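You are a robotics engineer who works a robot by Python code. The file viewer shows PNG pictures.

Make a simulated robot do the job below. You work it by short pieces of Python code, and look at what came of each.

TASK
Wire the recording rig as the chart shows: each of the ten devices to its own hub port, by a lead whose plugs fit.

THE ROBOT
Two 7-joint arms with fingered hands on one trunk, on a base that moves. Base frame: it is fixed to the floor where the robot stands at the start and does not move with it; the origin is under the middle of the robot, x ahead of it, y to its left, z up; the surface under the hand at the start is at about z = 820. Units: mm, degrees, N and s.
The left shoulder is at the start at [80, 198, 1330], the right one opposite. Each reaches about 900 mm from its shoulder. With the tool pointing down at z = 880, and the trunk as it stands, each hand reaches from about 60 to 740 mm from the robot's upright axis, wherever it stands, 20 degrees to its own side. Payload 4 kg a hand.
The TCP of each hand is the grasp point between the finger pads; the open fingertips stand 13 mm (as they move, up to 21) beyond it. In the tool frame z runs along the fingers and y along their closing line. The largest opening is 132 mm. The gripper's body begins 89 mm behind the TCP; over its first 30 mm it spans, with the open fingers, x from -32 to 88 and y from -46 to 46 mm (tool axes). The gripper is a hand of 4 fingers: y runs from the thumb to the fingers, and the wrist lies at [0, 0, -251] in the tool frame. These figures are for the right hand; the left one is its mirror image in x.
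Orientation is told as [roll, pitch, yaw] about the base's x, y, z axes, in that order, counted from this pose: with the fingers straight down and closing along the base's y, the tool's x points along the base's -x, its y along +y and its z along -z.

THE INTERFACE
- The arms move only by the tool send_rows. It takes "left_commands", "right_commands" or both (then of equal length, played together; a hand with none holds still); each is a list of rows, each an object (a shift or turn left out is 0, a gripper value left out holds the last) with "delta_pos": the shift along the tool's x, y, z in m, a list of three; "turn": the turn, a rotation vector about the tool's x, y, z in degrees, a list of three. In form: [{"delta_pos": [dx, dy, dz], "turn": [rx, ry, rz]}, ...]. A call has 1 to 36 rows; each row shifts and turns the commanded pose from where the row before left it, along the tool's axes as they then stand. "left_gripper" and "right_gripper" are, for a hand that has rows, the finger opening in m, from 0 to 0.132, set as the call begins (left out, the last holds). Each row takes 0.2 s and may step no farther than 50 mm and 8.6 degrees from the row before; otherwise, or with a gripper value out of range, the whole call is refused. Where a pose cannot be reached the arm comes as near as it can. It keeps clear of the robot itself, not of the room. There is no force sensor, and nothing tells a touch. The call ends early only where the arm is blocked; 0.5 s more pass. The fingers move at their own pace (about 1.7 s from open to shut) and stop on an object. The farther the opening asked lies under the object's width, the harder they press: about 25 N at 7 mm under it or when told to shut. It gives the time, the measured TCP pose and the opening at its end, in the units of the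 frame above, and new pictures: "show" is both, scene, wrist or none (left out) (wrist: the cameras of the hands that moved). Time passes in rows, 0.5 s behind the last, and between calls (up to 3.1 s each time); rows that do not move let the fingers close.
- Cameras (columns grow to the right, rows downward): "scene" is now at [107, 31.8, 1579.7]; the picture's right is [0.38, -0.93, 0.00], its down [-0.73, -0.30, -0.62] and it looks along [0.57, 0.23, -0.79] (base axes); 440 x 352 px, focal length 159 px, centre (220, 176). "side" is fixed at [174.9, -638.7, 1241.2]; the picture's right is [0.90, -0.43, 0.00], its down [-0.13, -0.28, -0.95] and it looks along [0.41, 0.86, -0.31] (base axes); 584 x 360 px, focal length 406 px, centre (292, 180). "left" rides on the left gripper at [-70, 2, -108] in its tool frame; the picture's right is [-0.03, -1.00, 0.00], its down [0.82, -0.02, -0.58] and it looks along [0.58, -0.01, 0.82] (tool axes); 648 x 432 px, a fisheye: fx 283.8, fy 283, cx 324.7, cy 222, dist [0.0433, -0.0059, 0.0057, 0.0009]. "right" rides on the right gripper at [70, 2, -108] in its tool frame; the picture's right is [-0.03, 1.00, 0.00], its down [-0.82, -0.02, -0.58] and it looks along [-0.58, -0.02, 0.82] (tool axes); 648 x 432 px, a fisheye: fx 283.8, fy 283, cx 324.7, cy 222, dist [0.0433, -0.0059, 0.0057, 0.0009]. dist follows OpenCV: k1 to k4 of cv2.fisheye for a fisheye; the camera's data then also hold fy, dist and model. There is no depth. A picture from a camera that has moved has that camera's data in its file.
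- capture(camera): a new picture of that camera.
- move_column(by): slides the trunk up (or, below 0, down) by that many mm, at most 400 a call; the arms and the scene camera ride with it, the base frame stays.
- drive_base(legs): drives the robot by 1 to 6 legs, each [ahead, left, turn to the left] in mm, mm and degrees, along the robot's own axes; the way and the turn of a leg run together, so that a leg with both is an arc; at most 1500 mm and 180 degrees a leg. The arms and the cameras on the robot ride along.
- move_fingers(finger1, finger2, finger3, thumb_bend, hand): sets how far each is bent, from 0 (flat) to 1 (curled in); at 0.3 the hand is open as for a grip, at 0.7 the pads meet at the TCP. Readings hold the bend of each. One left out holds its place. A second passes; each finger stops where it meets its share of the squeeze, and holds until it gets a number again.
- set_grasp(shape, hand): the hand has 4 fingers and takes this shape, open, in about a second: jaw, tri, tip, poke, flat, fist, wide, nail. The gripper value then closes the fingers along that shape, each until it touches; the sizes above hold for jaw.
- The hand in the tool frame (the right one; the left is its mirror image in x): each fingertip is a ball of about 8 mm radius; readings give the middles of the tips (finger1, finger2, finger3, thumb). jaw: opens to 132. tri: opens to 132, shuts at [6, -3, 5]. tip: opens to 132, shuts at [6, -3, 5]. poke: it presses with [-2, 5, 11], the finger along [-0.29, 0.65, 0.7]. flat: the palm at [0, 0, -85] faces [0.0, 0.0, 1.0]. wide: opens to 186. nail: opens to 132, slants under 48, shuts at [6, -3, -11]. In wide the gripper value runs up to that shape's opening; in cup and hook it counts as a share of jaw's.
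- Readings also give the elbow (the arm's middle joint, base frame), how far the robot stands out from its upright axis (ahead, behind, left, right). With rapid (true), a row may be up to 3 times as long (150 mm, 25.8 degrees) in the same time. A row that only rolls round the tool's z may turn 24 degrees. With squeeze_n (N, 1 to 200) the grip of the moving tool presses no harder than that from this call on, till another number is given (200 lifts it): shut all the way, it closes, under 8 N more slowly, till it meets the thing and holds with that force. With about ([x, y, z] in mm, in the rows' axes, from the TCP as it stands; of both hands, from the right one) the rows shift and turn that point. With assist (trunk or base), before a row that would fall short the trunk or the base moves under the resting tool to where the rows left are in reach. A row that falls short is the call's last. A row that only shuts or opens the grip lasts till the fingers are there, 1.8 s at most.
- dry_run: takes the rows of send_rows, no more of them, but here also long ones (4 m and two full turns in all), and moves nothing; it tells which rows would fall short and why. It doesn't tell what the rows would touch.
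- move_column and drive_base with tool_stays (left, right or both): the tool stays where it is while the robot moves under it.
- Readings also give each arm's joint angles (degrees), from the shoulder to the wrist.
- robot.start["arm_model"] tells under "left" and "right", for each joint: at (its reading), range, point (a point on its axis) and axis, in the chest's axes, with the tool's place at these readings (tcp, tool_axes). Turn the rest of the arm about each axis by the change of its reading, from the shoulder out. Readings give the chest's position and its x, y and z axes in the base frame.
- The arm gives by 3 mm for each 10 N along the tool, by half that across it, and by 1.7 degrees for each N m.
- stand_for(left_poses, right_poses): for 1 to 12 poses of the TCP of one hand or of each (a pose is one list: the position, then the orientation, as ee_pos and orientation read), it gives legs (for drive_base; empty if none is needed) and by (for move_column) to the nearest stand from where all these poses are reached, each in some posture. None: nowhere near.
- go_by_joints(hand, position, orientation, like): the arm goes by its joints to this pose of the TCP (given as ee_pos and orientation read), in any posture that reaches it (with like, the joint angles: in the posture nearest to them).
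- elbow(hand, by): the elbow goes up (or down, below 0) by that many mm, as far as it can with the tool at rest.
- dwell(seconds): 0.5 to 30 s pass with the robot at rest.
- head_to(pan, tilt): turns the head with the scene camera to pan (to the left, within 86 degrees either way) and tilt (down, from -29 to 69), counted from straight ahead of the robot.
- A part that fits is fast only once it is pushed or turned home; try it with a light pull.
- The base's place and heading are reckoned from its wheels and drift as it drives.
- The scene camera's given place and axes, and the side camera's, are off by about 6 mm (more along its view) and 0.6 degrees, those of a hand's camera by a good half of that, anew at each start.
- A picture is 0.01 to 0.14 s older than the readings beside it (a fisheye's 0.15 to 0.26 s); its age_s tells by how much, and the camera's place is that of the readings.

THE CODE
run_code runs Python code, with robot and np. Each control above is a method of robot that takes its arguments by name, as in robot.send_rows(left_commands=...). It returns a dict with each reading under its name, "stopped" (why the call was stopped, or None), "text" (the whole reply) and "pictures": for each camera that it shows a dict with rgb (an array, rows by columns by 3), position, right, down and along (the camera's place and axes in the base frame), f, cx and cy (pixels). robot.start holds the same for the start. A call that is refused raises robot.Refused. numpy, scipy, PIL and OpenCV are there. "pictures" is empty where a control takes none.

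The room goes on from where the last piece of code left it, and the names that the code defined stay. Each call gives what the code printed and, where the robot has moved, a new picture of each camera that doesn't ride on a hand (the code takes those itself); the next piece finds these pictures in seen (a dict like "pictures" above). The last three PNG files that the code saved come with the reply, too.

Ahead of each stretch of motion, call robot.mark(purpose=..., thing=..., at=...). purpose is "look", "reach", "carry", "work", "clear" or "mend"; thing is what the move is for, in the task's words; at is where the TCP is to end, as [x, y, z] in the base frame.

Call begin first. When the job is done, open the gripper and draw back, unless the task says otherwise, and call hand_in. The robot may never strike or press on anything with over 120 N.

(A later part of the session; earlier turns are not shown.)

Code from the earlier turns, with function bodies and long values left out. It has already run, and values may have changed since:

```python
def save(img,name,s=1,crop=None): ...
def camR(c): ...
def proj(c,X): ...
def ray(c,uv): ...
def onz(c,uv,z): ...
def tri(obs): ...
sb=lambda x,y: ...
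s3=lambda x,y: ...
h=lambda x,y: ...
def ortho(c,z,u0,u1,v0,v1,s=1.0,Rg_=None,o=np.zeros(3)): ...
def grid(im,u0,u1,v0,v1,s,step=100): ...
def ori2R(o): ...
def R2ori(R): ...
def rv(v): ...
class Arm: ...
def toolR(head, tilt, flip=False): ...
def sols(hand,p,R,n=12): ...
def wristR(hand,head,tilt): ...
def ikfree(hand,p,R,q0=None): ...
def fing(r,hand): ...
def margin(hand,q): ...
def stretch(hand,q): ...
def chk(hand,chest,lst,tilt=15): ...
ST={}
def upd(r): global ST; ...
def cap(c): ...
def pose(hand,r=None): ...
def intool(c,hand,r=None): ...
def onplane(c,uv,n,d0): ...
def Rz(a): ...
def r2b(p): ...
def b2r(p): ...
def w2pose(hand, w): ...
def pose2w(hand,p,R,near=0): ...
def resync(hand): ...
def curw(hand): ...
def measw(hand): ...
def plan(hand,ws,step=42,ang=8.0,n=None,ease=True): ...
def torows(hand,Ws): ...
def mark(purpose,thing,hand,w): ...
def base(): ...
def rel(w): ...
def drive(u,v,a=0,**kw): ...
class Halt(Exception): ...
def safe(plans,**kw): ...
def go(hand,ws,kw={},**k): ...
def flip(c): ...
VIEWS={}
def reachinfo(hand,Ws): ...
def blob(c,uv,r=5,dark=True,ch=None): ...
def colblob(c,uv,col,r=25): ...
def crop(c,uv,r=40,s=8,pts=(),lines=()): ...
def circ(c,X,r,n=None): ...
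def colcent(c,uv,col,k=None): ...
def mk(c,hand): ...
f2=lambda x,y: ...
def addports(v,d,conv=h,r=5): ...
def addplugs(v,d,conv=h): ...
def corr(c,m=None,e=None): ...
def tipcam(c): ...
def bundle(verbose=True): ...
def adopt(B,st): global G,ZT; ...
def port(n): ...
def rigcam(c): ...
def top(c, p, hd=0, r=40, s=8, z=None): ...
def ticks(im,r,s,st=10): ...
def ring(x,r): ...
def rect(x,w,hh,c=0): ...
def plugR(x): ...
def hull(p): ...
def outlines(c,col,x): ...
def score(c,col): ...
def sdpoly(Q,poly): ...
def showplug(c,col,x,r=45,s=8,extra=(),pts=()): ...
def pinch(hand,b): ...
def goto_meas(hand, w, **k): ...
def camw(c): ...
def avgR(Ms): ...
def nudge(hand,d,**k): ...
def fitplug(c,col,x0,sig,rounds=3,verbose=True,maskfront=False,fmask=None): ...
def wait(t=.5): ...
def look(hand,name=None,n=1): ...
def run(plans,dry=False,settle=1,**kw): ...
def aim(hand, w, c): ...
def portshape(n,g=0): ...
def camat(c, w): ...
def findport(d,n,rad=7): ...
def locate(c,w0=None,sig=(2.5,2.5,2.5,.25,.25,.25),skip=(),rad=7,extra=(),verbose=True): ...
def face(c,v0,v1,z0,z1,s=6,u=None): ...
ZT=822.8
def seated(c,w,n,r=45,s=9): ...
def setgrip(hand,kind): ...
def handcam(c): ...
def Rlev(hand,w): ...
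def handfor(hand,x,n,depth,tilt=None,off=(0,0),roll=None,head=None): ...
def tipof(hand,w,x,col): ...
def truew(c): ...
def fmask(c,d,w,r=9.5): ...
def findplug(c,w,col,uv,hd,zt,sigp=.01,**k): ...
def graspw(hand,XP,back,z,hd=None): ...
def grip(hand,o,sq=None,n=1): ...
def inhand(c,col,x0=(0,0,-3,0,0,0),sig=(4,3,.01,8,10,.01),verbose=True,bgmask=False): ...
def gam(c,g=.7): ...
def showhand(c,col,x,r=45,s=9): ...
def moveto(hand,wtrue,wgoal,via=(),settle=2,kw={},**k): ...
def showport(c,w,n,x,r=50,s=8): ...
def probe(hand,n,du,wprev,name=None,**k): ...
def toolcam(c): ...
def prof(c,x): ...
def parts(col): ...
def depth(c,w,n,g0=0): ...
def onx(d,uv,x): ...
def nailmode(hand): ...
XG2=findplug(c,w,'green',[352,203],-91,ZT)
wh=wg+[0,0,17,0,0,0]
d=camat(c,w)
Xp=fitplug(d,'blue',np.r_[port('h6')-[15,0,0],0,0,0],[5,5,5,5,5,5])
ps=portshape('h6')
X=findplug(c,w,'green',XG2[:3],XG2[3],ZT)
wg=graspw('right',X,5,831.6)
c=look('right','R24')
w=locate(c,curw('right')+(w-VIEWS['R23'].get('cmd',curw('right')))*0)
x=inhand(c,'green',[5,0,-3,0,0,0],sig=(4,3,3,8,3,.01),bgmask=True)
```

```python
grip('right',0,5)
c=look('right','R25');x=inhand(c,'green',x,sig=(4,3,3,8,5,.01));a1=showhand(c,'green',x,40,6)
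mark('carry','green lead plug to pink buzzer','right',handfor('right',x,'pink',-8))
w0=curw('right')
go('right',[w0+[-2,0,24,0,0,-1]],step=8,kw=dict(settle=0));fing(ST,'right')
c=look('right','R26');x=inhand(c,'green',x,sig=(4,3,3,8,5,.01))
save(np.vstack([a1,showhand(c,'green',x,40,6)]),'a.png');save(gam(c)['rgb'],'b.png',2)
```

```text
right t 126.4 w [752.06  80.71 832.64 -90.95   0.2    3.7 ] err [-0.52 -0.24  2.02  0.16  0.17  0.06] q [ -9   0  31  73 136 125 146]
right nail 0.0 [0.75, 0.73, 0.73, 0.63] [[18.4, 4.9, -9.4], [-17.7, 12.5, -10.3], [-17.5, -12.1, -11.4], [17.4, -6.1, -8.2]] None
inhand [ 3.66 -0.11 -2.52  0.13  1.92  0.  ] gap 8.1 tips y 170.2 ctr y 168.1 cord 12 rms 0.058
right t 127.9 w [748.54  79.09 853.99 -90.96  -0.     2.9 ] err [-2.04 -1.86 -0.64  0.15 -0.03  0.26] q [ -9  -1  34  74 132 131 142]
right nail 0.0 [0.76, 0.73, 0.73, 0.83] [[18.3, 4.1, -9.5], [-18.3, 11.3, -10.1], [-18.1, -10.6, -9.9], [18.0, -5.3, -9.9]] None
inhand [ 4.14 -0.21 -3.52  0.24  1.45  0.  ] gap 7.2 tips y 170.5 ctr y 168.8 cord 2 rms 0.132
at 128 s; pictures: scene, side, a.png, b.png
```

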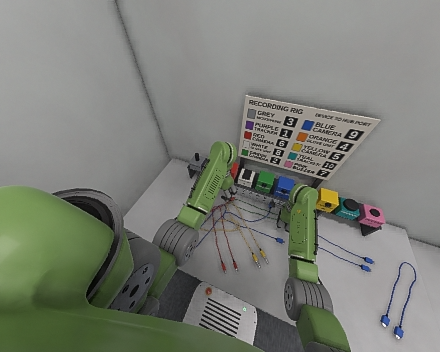

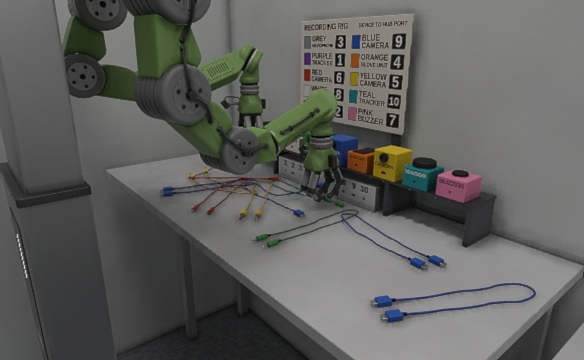

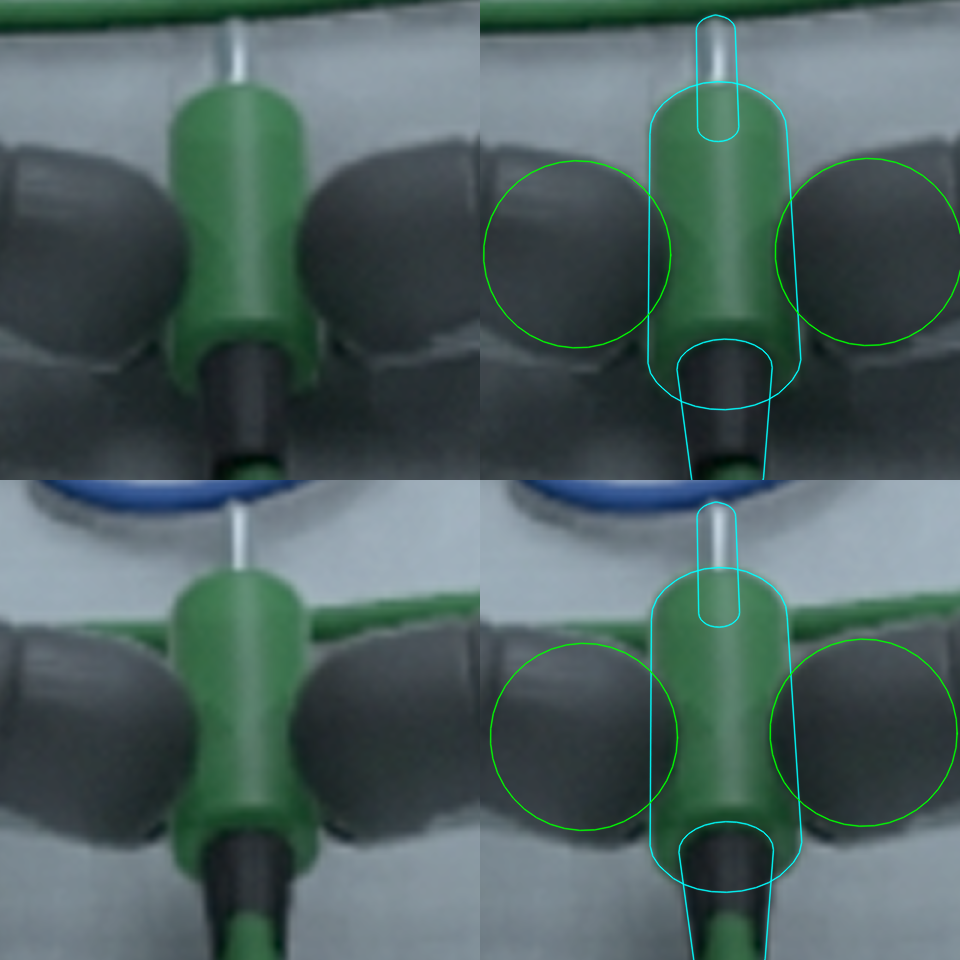

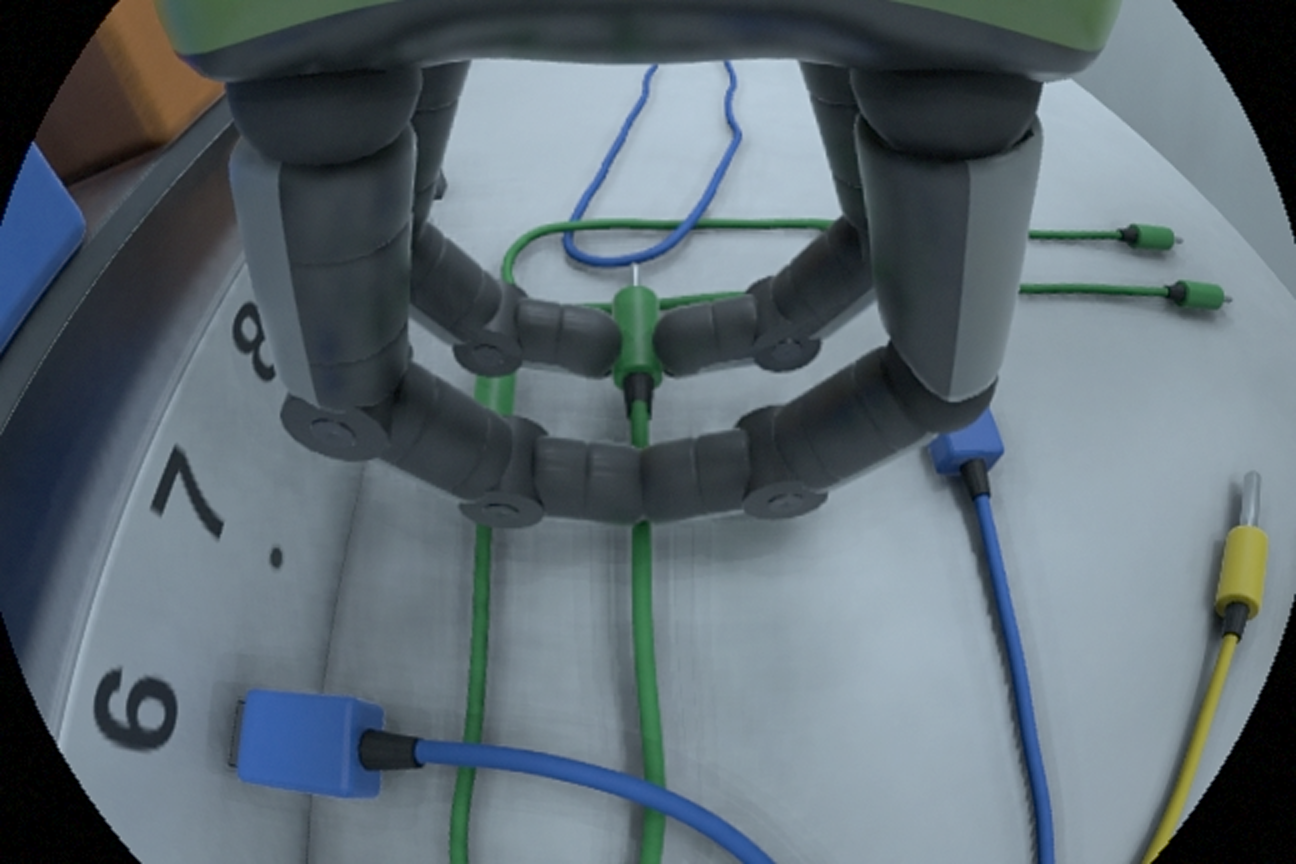

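```python
XH=np.array([4.2,-.15,-3.0,.2,.3,0])
wg=handfor('right',XH,'pink',-8);print(wg,reachinfo('right',[wg]))
w=curw('right')+[0,0,.5,0,0,0]
moveto('right',w,wg,via=[[738,20,866,-88,0,1],[735,-120,905,-55,0,0],[755,-212,938,-10,0,0]],kw=dict(right_gripper=0,squeeze_n=20))
c=look('right','R27');w=locate(c);x=inhand(c,'green',XH,sig=(4,3,3,8,10,.01));fing(ST,'right')
print(tipof('right',w,x,'green')-port('pink'),w-curw('right'))
save(showport(c,w,'pink',x),'a.png');save(gam(c)['rgb'],'b.png',2)
```

```text
[ 789.54 -225.14  942.03   -0.2    -0.3    -0.  ] [[541.87 -29.71]]
right t 132.1 w [ 788.65 -226.    942.11   -0.16   -0.3    -0.1 ] err [-0.89 -0.86  0.57  0.04 -0.   -0.1 ] q [ 30  15  53  37 130 133  11]
loc [ 788.74 -225.02  941.84   -0.14   -0.26   -0.19] +- [0.37 0.13 0.33 0.09 0.16 0.05] vs read [-0.34  0.22 -0.42 -0.06 -0.03 -0.03] {'h7': [-0.0, -0.1], 'h8': [0.1, 0.0], 'h9': [-0.0, 0.0], 'h10': [0.0, 0.0], 'pink': [-0.0, 0.0], 'yellow': [-0.0, -0.0]}
inhand [ 4.82 -0.27 -4.61  0.31  3.27 -0.  ] gap 6.7 tips y 170.2 ctr y 169.3 cord -10 rms 0.055
right nail 0.0 [0.76, 0.73, 0.73, 0.83] [[19.7, 4.4, -11.0], [-17.4, 10.5, -10.6], [-18.1, -10.6, -9.9], [17.9, -4.3, -9.6]] None
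[-8.22  0.07 -0.38] [-0.8   0.12  0.3   0.06  0.04 -0.19]
at 132 s; pictures: scene, side, a.png, b.png
```

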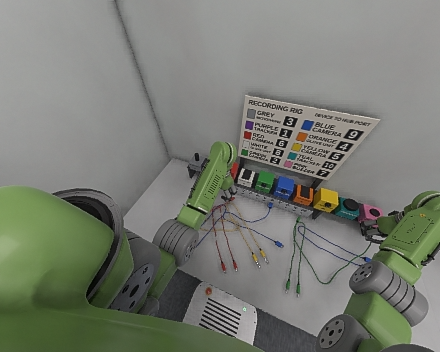

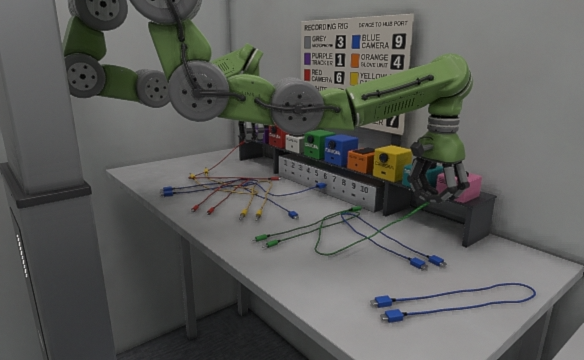

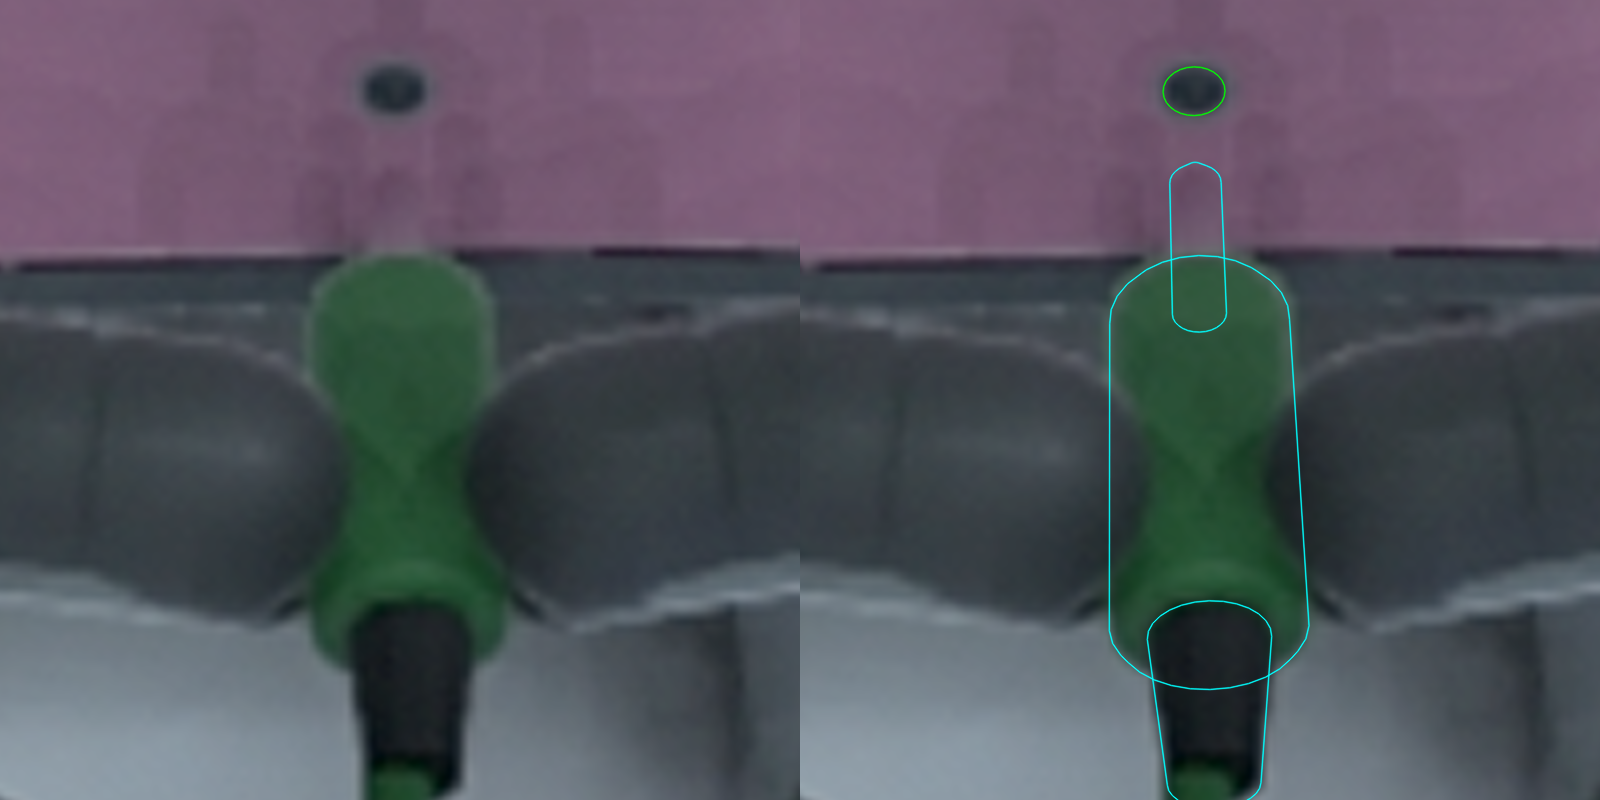

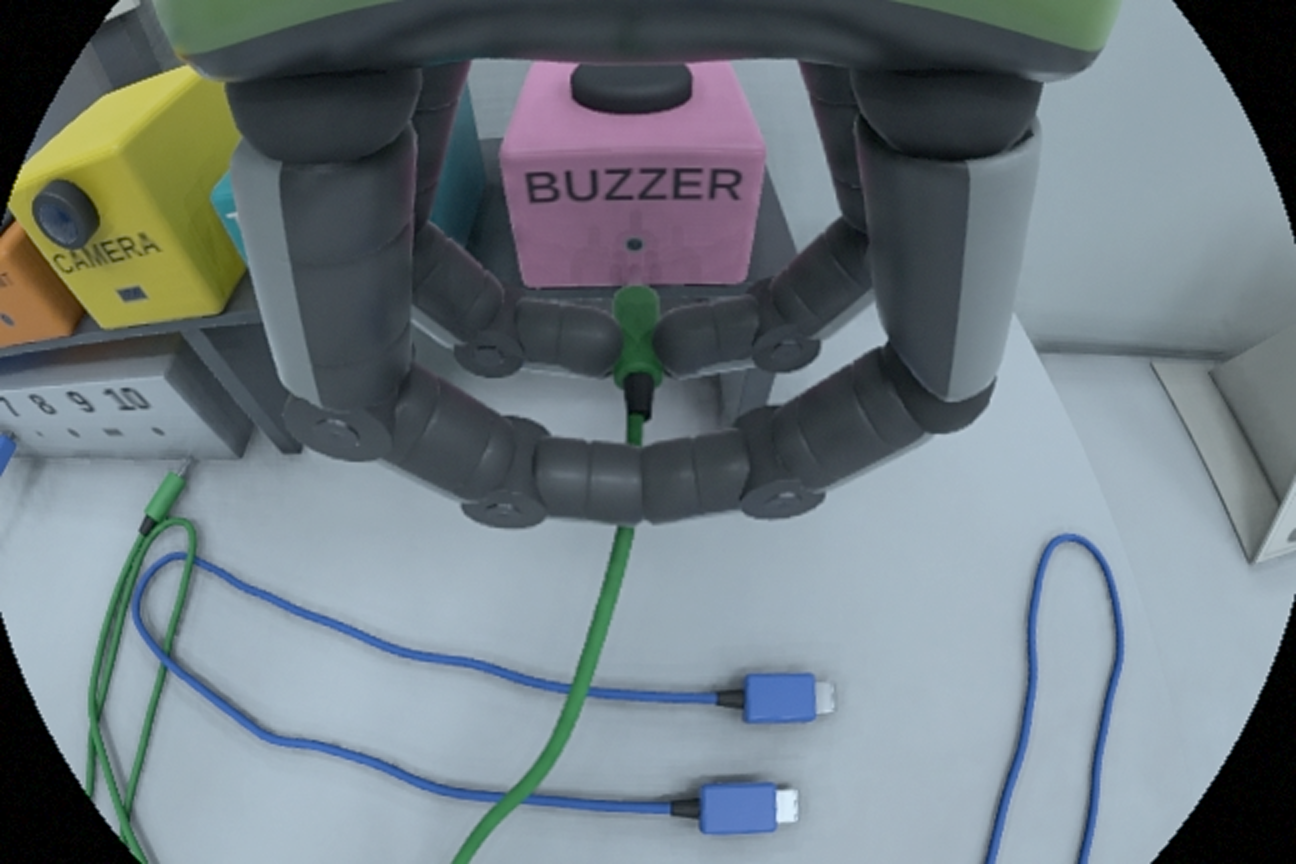

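```python
def zfix(c,col,x0,z): 
    x0=np.array(x0,float);x0[2]=z;return inhand(c,col,x0,sig=(4,3,.01,8,10,.01 if col!='blue' else 5))
x=zfix(c,'green',x,-3.6);XH=x.copy();XH[4]-=1.4
wg=handfor('right',XH,'pink',4);print(wg,tipof('right',w,XH,'green')-port('pink'))
mark('work','green lead plug into pink buzzer','right',handfor('right',XH,'pink',14))
moveto('right',w,wg,via=[handfor('right',XH,'pink',-3)],step=3,settle=1)
wp=w;c=look('right','R28');w=locate(c,skip=['pink']);x=zfix(c,'green',x,-3.6)
print(tipof('right',w,x,'green')-port('pink'),w-wg)
save(showport(c,w,'pink',x),'a.png')
```

```text
inhand [ 3.82 -0.26 -3.6   0.31  2.41 -0.  ] gap 6.7 tips y 170.2 ctr y 169.3 cord -10 rms 0.057
[ 801.96 -225.03  942.68   -0.31   -1.01    0.  ] [-9.18  0.09 -0.43]
right t 133.8 w [ 800.68 -225.05  942.68   -0.47   -1.      0.3 ] err [-2.08  0.1   0.31 -0.1   0.06  0.11] q [ 29  20  49  35 131 132  13]
loc [ 801.1  -224.88  942.36   -0.59   -1.04    0.15] +- [1.01 1.08 0.61 0.15 0.19 0.09] vs read [-0.26  2.05  0.11  0.03  0.04  0.02] {'h8': [0.1, 0.1], 'h9': [-0.1, -0.0], 'h10': [-0.0, -0.0], 'yellow': [0.0, 0.0]}
inhand [ 3.84 -0.46 -3.6   0.36  2.82 -0.  ] gap 6.8 tips y 170.3 ctr y 169.3 cord -0 rms 0.076
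[ 3.14 -0.17  0.51] [-0.86  0.15 -0.32 -0.27 -0.03  0.15]
at 134 s; pictures: scene, side, a.png
```

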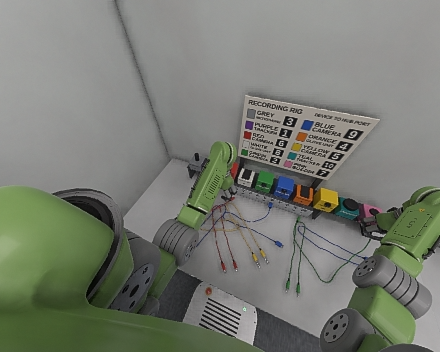

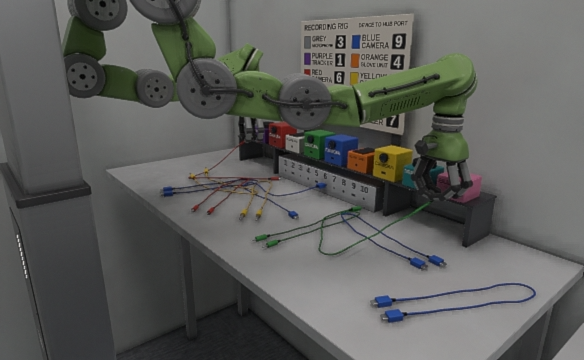

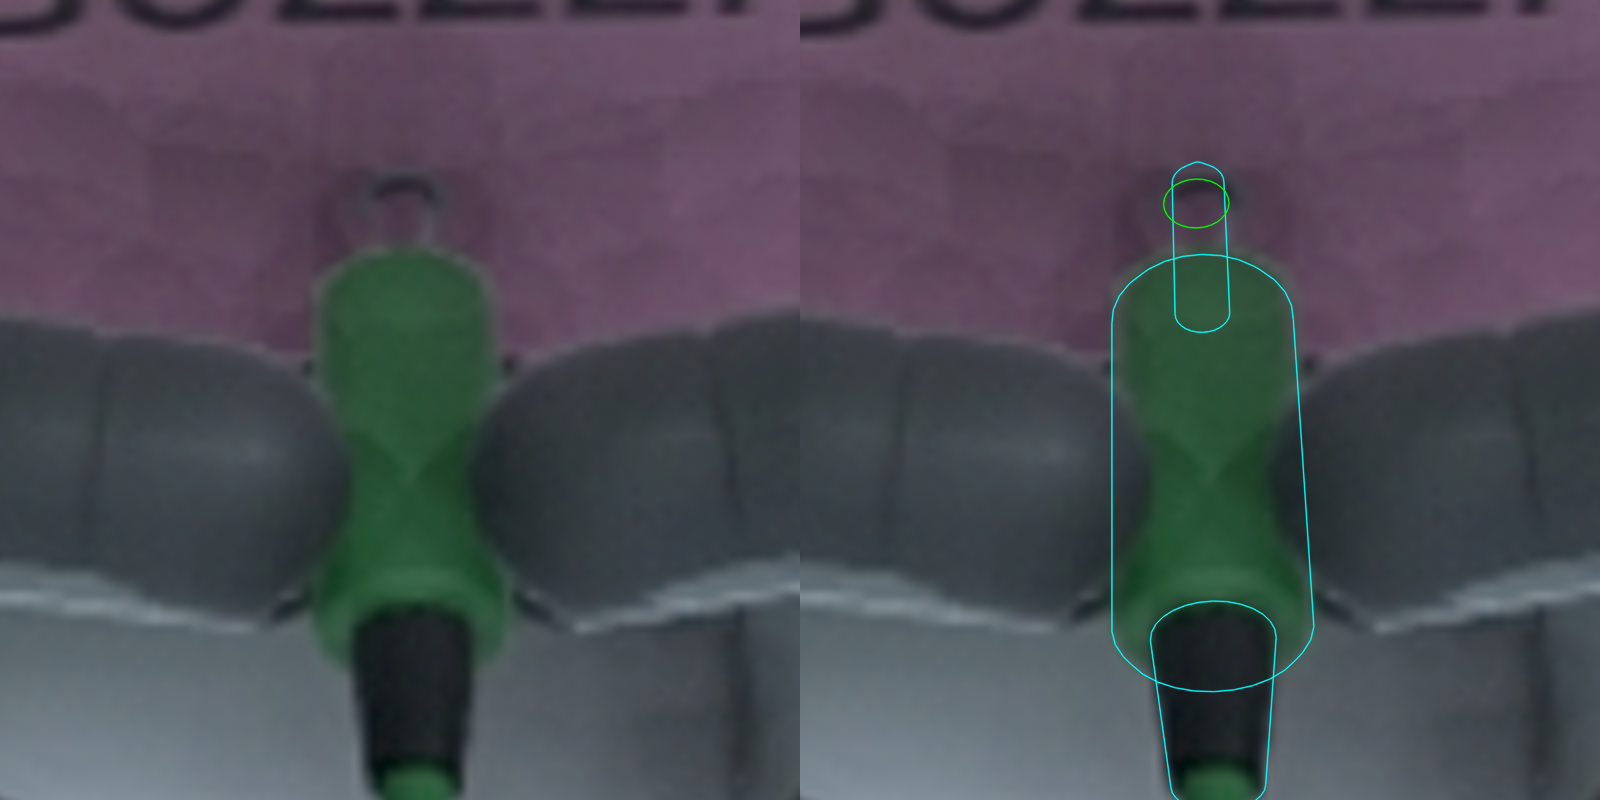

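```python
go('right',[curw('right')+[13.3,0,0,0,0,0]],step=3,kw=dict(settle=1))
wp=w;c=look('right','R29');w=locate(c,skip=['pink']);x=zfix(c,'green',x,-3.6);depth(c,w,'pink')
print(w-wp,w-curw('right'))
save(seated(c,w,'pink'),'a.png');save(gam(c)['rgb'],'b.png',2)
```

```text
right t 135.3 w [ 813.34 -225.43  943.58   -0.47   -1.      0.2 ] err [-2.72 -0.28  1.21 -0.1   0.06  0.01] q [ 29  24  46  34 132 131  15]
loc [ 813.76 -224.38  942.89   -0.44   -0.96    0.09] +- [0.93 1.1  0.62 0.15 0.19 0.09] vs read [-0.45  0.77 -0.32  0.04 -0.05  0.02] {'h8': [0.0, -0.0], 'h9': [-0.0, 0.0], 'h10': [-0.1, -0.0], 'yellow': [0.0, -0.0]}
inhand [-4.45 -0.52 -3.6  -0.76  3.5  -0.  ] gap 6.7 tips y 169.5 ctr y 182.2 cord 2 rms 0.111
pink front face off [-6.17  0.19  0.45] x [-4.14 -0.52 -3.85 -0.68  2.47  0.53] gap 6.7
[12.66  0.5   0.53  0.14  0.08 -0.07] [-2.3   0.77  0.52 -0.07  0.09 -0.1 ]
at 136 s; pictures: scene, side, a.png, b.png
```

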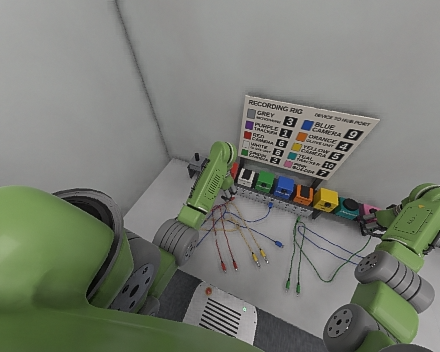

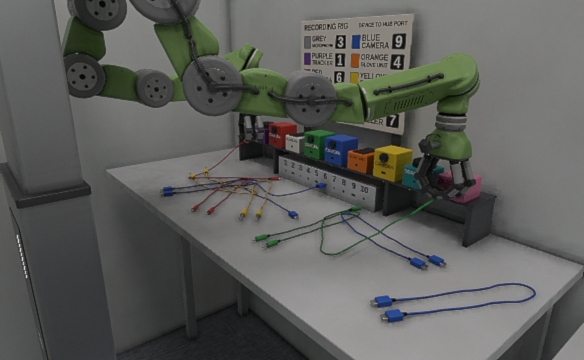

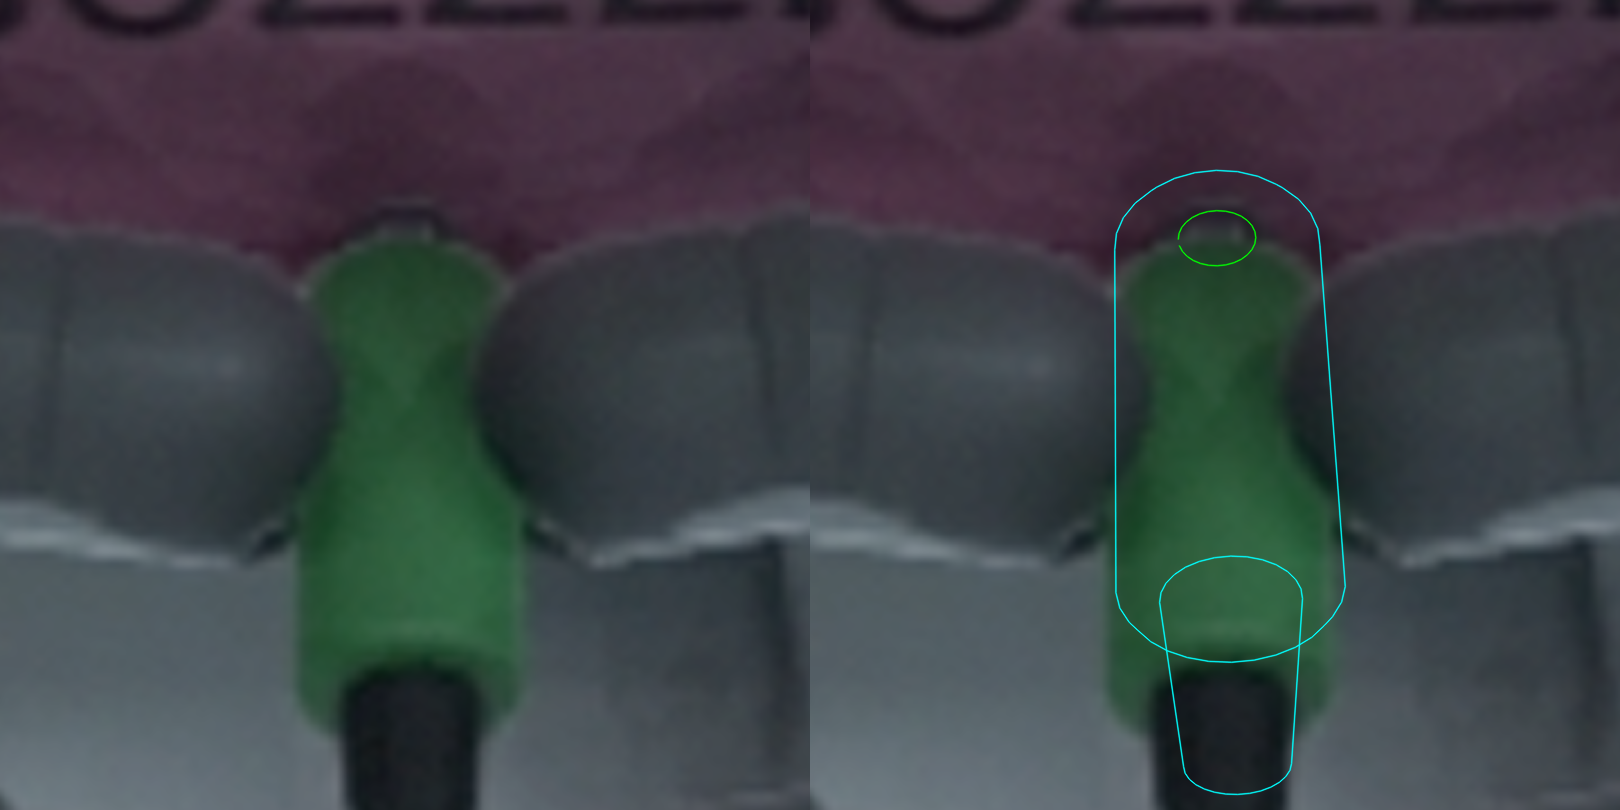

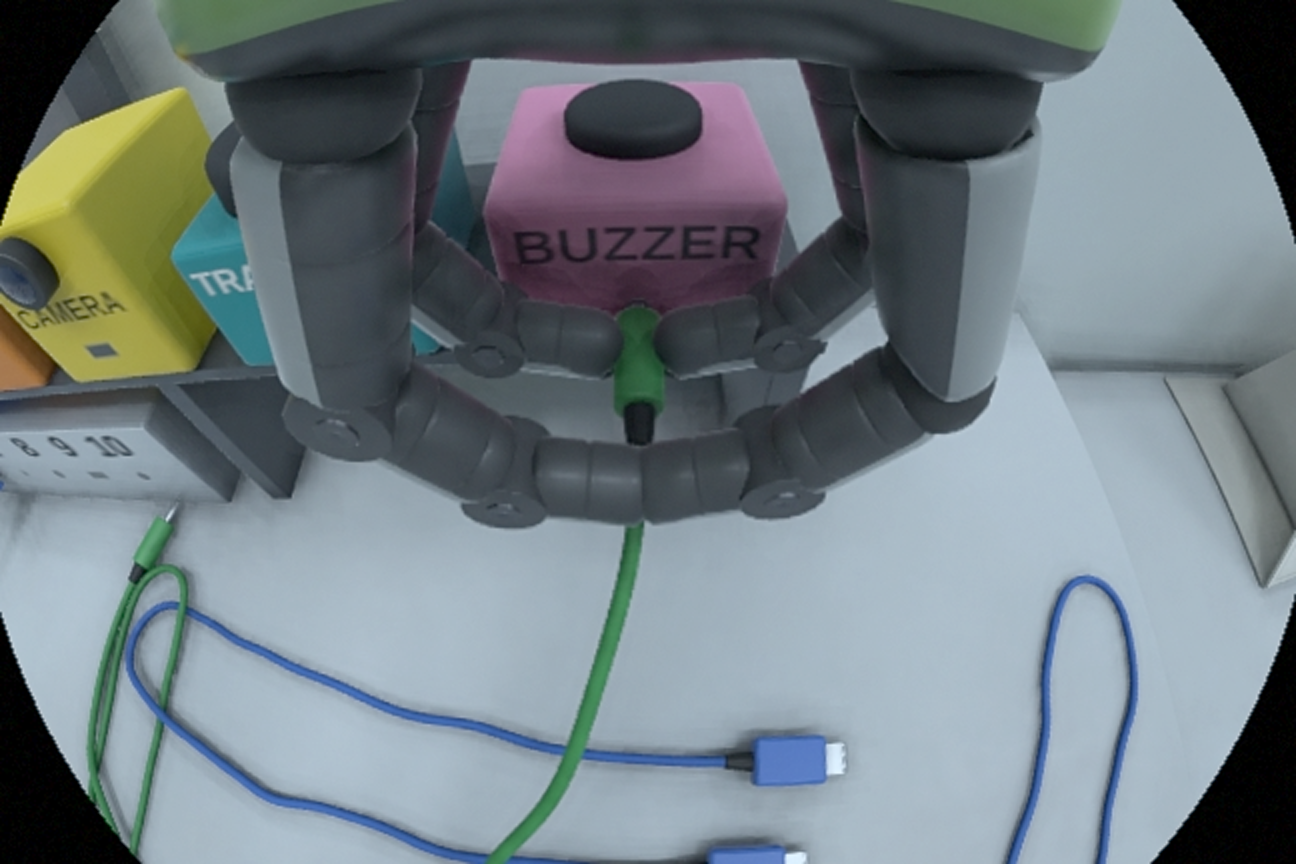

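```python
e=np.array([-.8,.4,.3,0,0,0])
wg=np.r_[port('pink')+[-6.2-13-8,0,0.3],0,-1,0]
robot.mark(purpose='mend',thing='green lead plug in pink buzzer',at=w2pose('right',wg)[0].round().tolist())
w0=curw('right')
P=np.vstack([w0+[-1.5,0,0,0,0,0],w0+[-1.6,0,0,0,0,0],w0+[-1.7,0,0,0,0,0],plan('right',[wg-e],step=9)])
safe({'right':P},settle=0,right_gripper=.017);fing(ST,'right')
c=look('right','R30');w=locate(c,skip=['pink']);depth(c,w,'pink',6);print(w-curw('right'))
save(seated(c,w,'pink'),'a.png')
```

```text
right t 137.2 w [ 799.31 -224.3   940.45   -0.27   -1.1     0.1 ] err [-3.01  1.4   1.44 -0.27 -0.1   0.1 ] q [ 29  19  50  33 132 131  14]
right nail 17.2 [0.71, 0.7, 0.71, 0.55] [[17.6, 16.5, -10.6], [-17.4, 16.8, -11.0], [-18.1, -16.5, -10.7], [18.2, -17.2, -11.4]] None
loc [ 802.54 -224.31  940.18   -0.35   -0.97    0.06] +- [0.99 1.06 0.58 0.15 0.19 0.09] vs read [ 0.88  0.43  0.58 -0.01  0.02 -0.05] {'h8': [0.1, 0.0], 'h9': [-0.0, -0.0], 'h10': [0.0, -0.0], 'yellow': [-0.0, -0.0]}
pink front face off [-5.78  0.43  0.16] x [ 7.42 -0.37 -1.04 -0.32  1.71  2.97] gap 17.8
[ 0.22  1.4   1.16 -0.35  0.03  0.06]
at 137 s; pictures: scene, side, a.png
```

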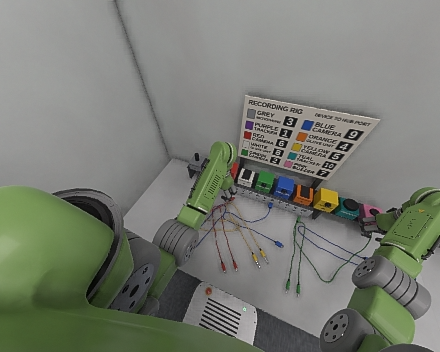

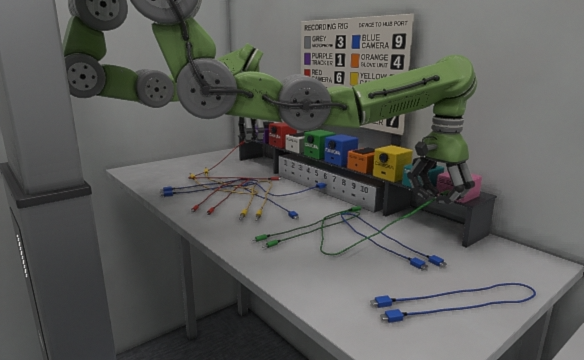

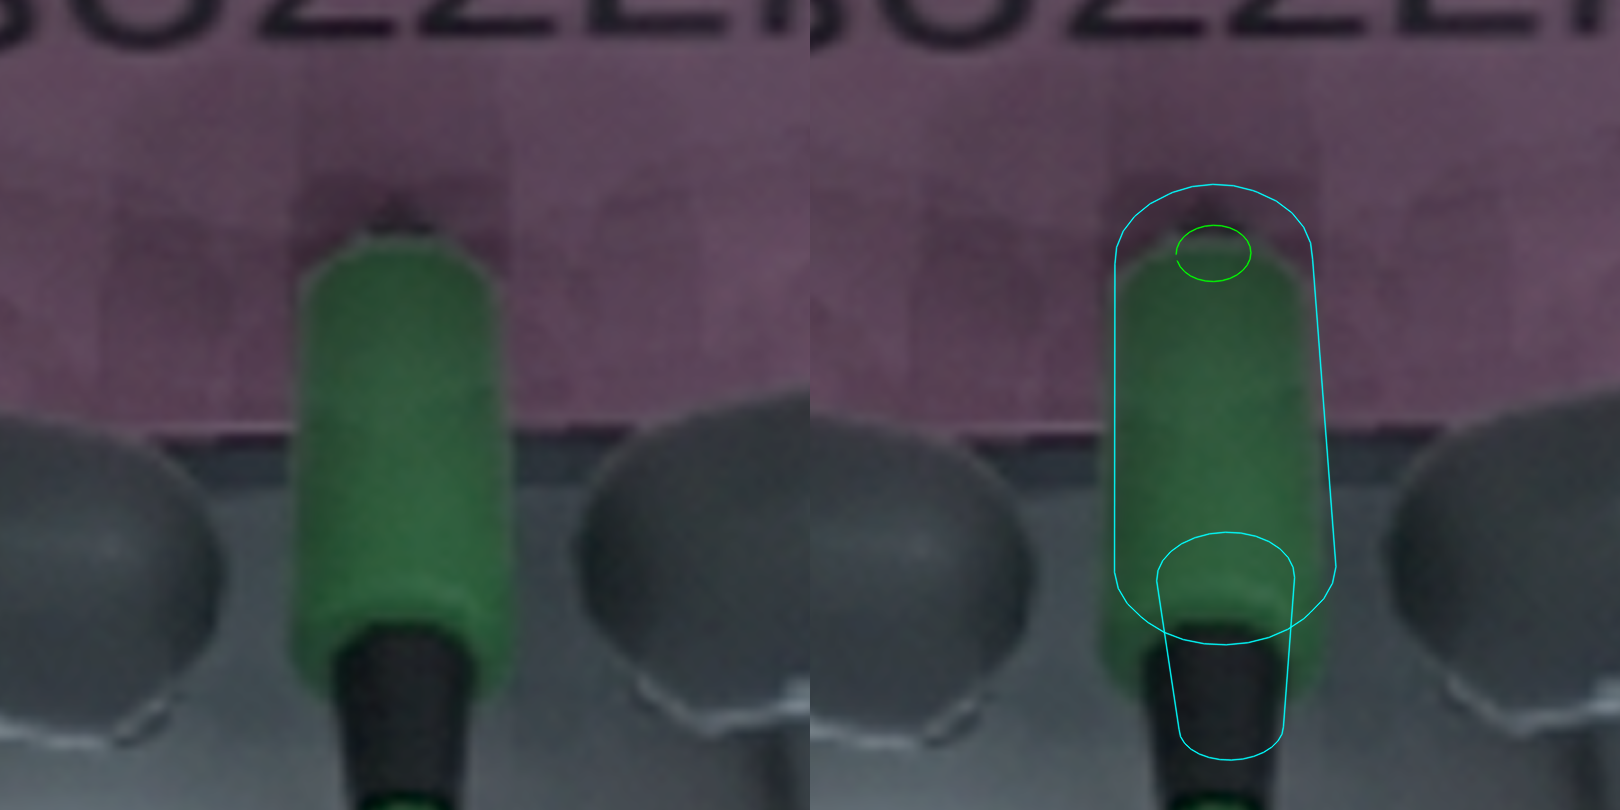

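```python
mark('work','green lead plug into pink buzzer','right',handfor('right',np.array([7.4,0,-1,0,0,0]),'pink',14))
w0=curw('right');safe({'right':np.array([w0+[0,0,-.6,0,0,0]]*3)},settle=0,right_gripper=0,squeeze_n=200);fing(ST,'right')
c=look('right','R31');w=locate(c,skip=['pink']);depth(c,w,'pink',6);print(w-curw('right'));a1=seated(c,w,'pink',45,6)
go('right',[curw('right')+[4,0,0,0,0,0]],step=2,kw=dict(settle=0));fing(ST,'right')
wp=w;c=look('right','R32');w=locate(c,skip=['pink']);depth(c,w,'pink',4);print(w-wp,w-curw('right'))
save(np.vstack([a1,seated(c,w,'pink',45,6)]),'a.png')
```

```text
right t 138.9 w [ 801.73 -225.24  938.88   -0.06   -1.      0.1 ] err [-0.59  0.47  0.47 -0.06 -0.    0.1 ] q [ 29  19  50  33 132 130  14]
right nail 0.0 [0.75, 0.74, 0.73, 0.83] [[18.2, 5.1, -8.6], [-18.1, 10.6, -12.2], [-17.8, -12.0, -11.4], [18.1, -4.7, -10.0]] None
loc [ 802.41 -224.16  938.53   -0.1    -0.92   -0.09] +- [0.99 1.06 0.57 0.15 0.19 0.09] vs read [-1.15  1.19 -0.16 -0.01  0.01 -0.05] {'h8': [0.1, 0.0], 'h9': [-0.0, -0.0], 'h10': [0.0, 0.0], 'yellow': [-0.0, 0.0]}
pink front face off [-6.08 -0.19  0.18] x [ 7.23 -1.1   0.6  -0.89  1.69  2.96] gap 9.0
[ 0.09  1.55  0.12 -0.1   0.08 -0.09]
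right t 140.3 w [ 801.79 -224.14  938.58   -0.16   -1.      0.  ] err [-4.53  1.57  0.17 -0.16 -0.    0.  ] q [ 29  20  50  33 132 130  14]
right nail 0.0 [0.76, 0.74, 0.74, 0.83] [[17.3, 3.4, -9.0], [-18.0, 10.0, -11.0], [-18.4, -11.1, -12.4], [18.1, -4.7, -10.0]] None
loc [ 803.1  -224.01  938.35   -0.25   -0.94   -0.02] +- [1.   1.07 0.58 0.15 0.19 0.09] vs read [-1.29  1.85  0.88  0.04  0.    0.02] {'h8': [0.0, 0.0], 'h9': [0.0, -0.0], 'h10': [-0.0, -0.0], 'yellow': [-0.0, 0.0]}
pink front face off [-5.53 -0.17  0.12] x [ 7.08 -1.19  0.8  -0.8   1.37  2.75] gap 5.9
[ 0.69  0.15 -0.18 -0.15 -0.02  0.07] [-3.22  1.69 -0.06 -0.25  0.06 -0.02]
at 140 s; pictures: scene, side, a.png
```

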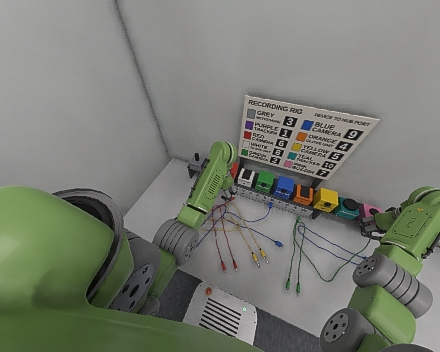

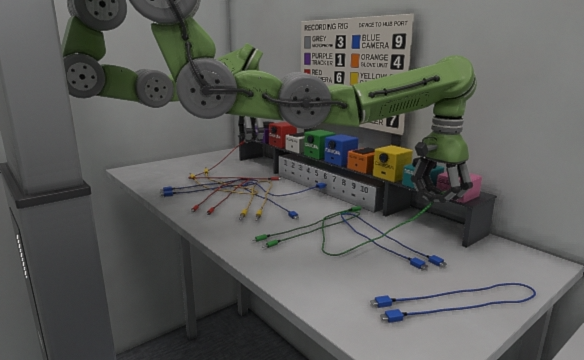

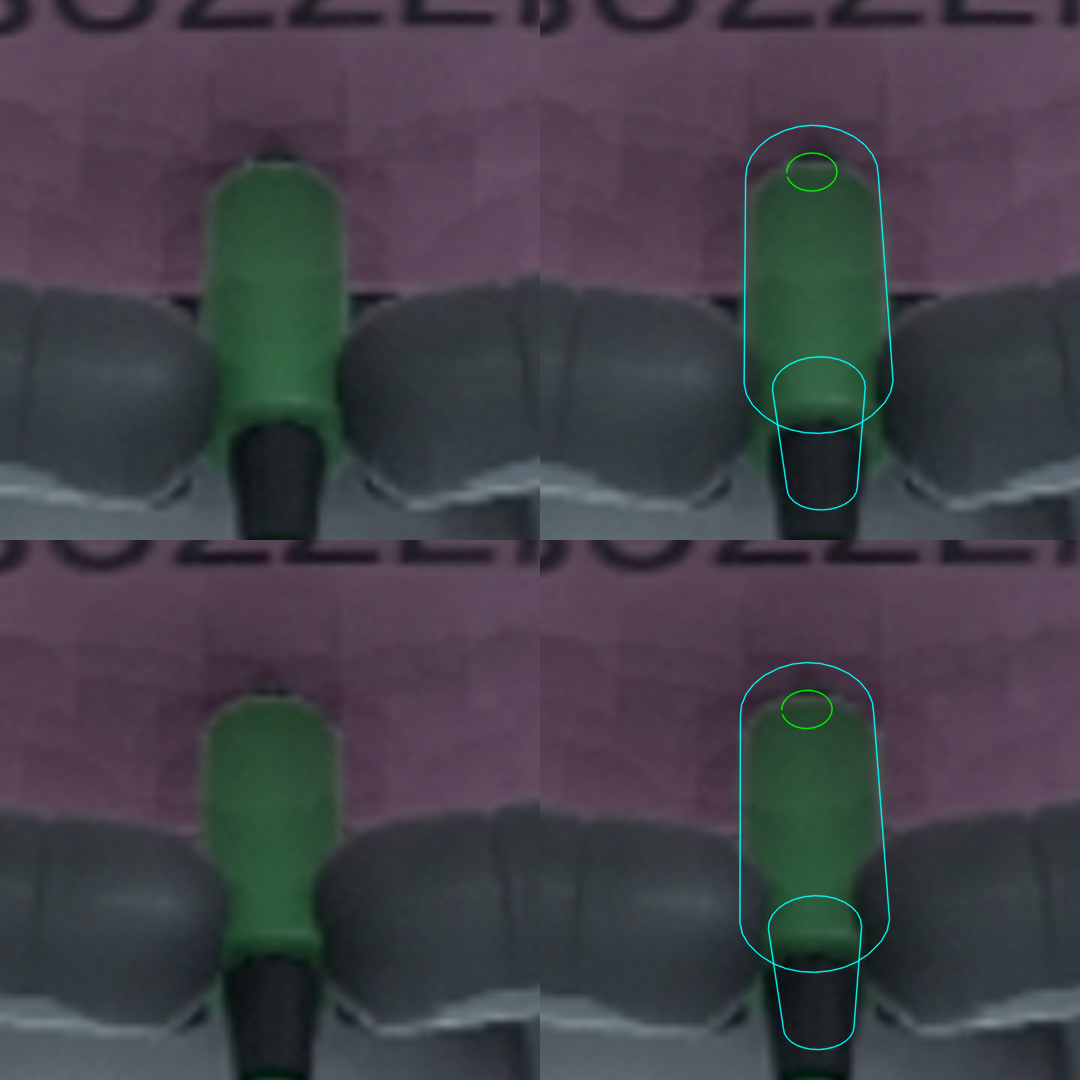

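```python
go('right',[curw('right')+[3,0,0,0,0,0]],step=2,kw=dict(settle=0));fing(ST,'right')
wp=w;c=look('right','R33');w=locate(c,skip=['pink']);depth(c,w,'pink',4);print(w-wp,w-curw('right'))
save(seated(c,w,'pink'),'a.png');save(np.hstack([VIEWS['R31']['rgb'],c['rgb']]),'b.png',1.4)
```

```text
right t 141.2 w [ 804.13 -225.12  939.28   -0.16   -1.      0.  ] err [-5.19  0.59  0.87 -0.16 -0.    0.  ] q [ 29  21  49  33 133 130  15]
right nail 0.0 [0.76, 0.74, 0.74, 0.83] [[17.3, 3.4, -9.0], [-18.0, 10.0, -11.0], [-18.4, -11.1, -12.4], [18.1, -4.7, -10.0]] None
loc [ 804.38 -224.44  938.04   -0.27   -0.96    0.  ] +- [0.97 1.05 0.57 0.15 0.19 0.09] vs read [-0.63  0.03 -0.32 -0.01 -0.02 -0.  ] {'h8': [0.0, -0.0], 'h9': [0.0, -0.0], 'h10': [-0.0, 0.0], 'yellow': [0.0, -0.0]}
pink front face off [-4.89  0.01  0.23] x [ 6.43 -0.94  1.09  0.81  1.92  1.51] gap 6.2
[ 1.28 -0.43 -0.31 -0.03 -0.02  0.02] [-4.94  1.27 -0.37 -0.27  0.04  0.  ]
at 141 s; pictures: scene, side, a.png, b.png
```

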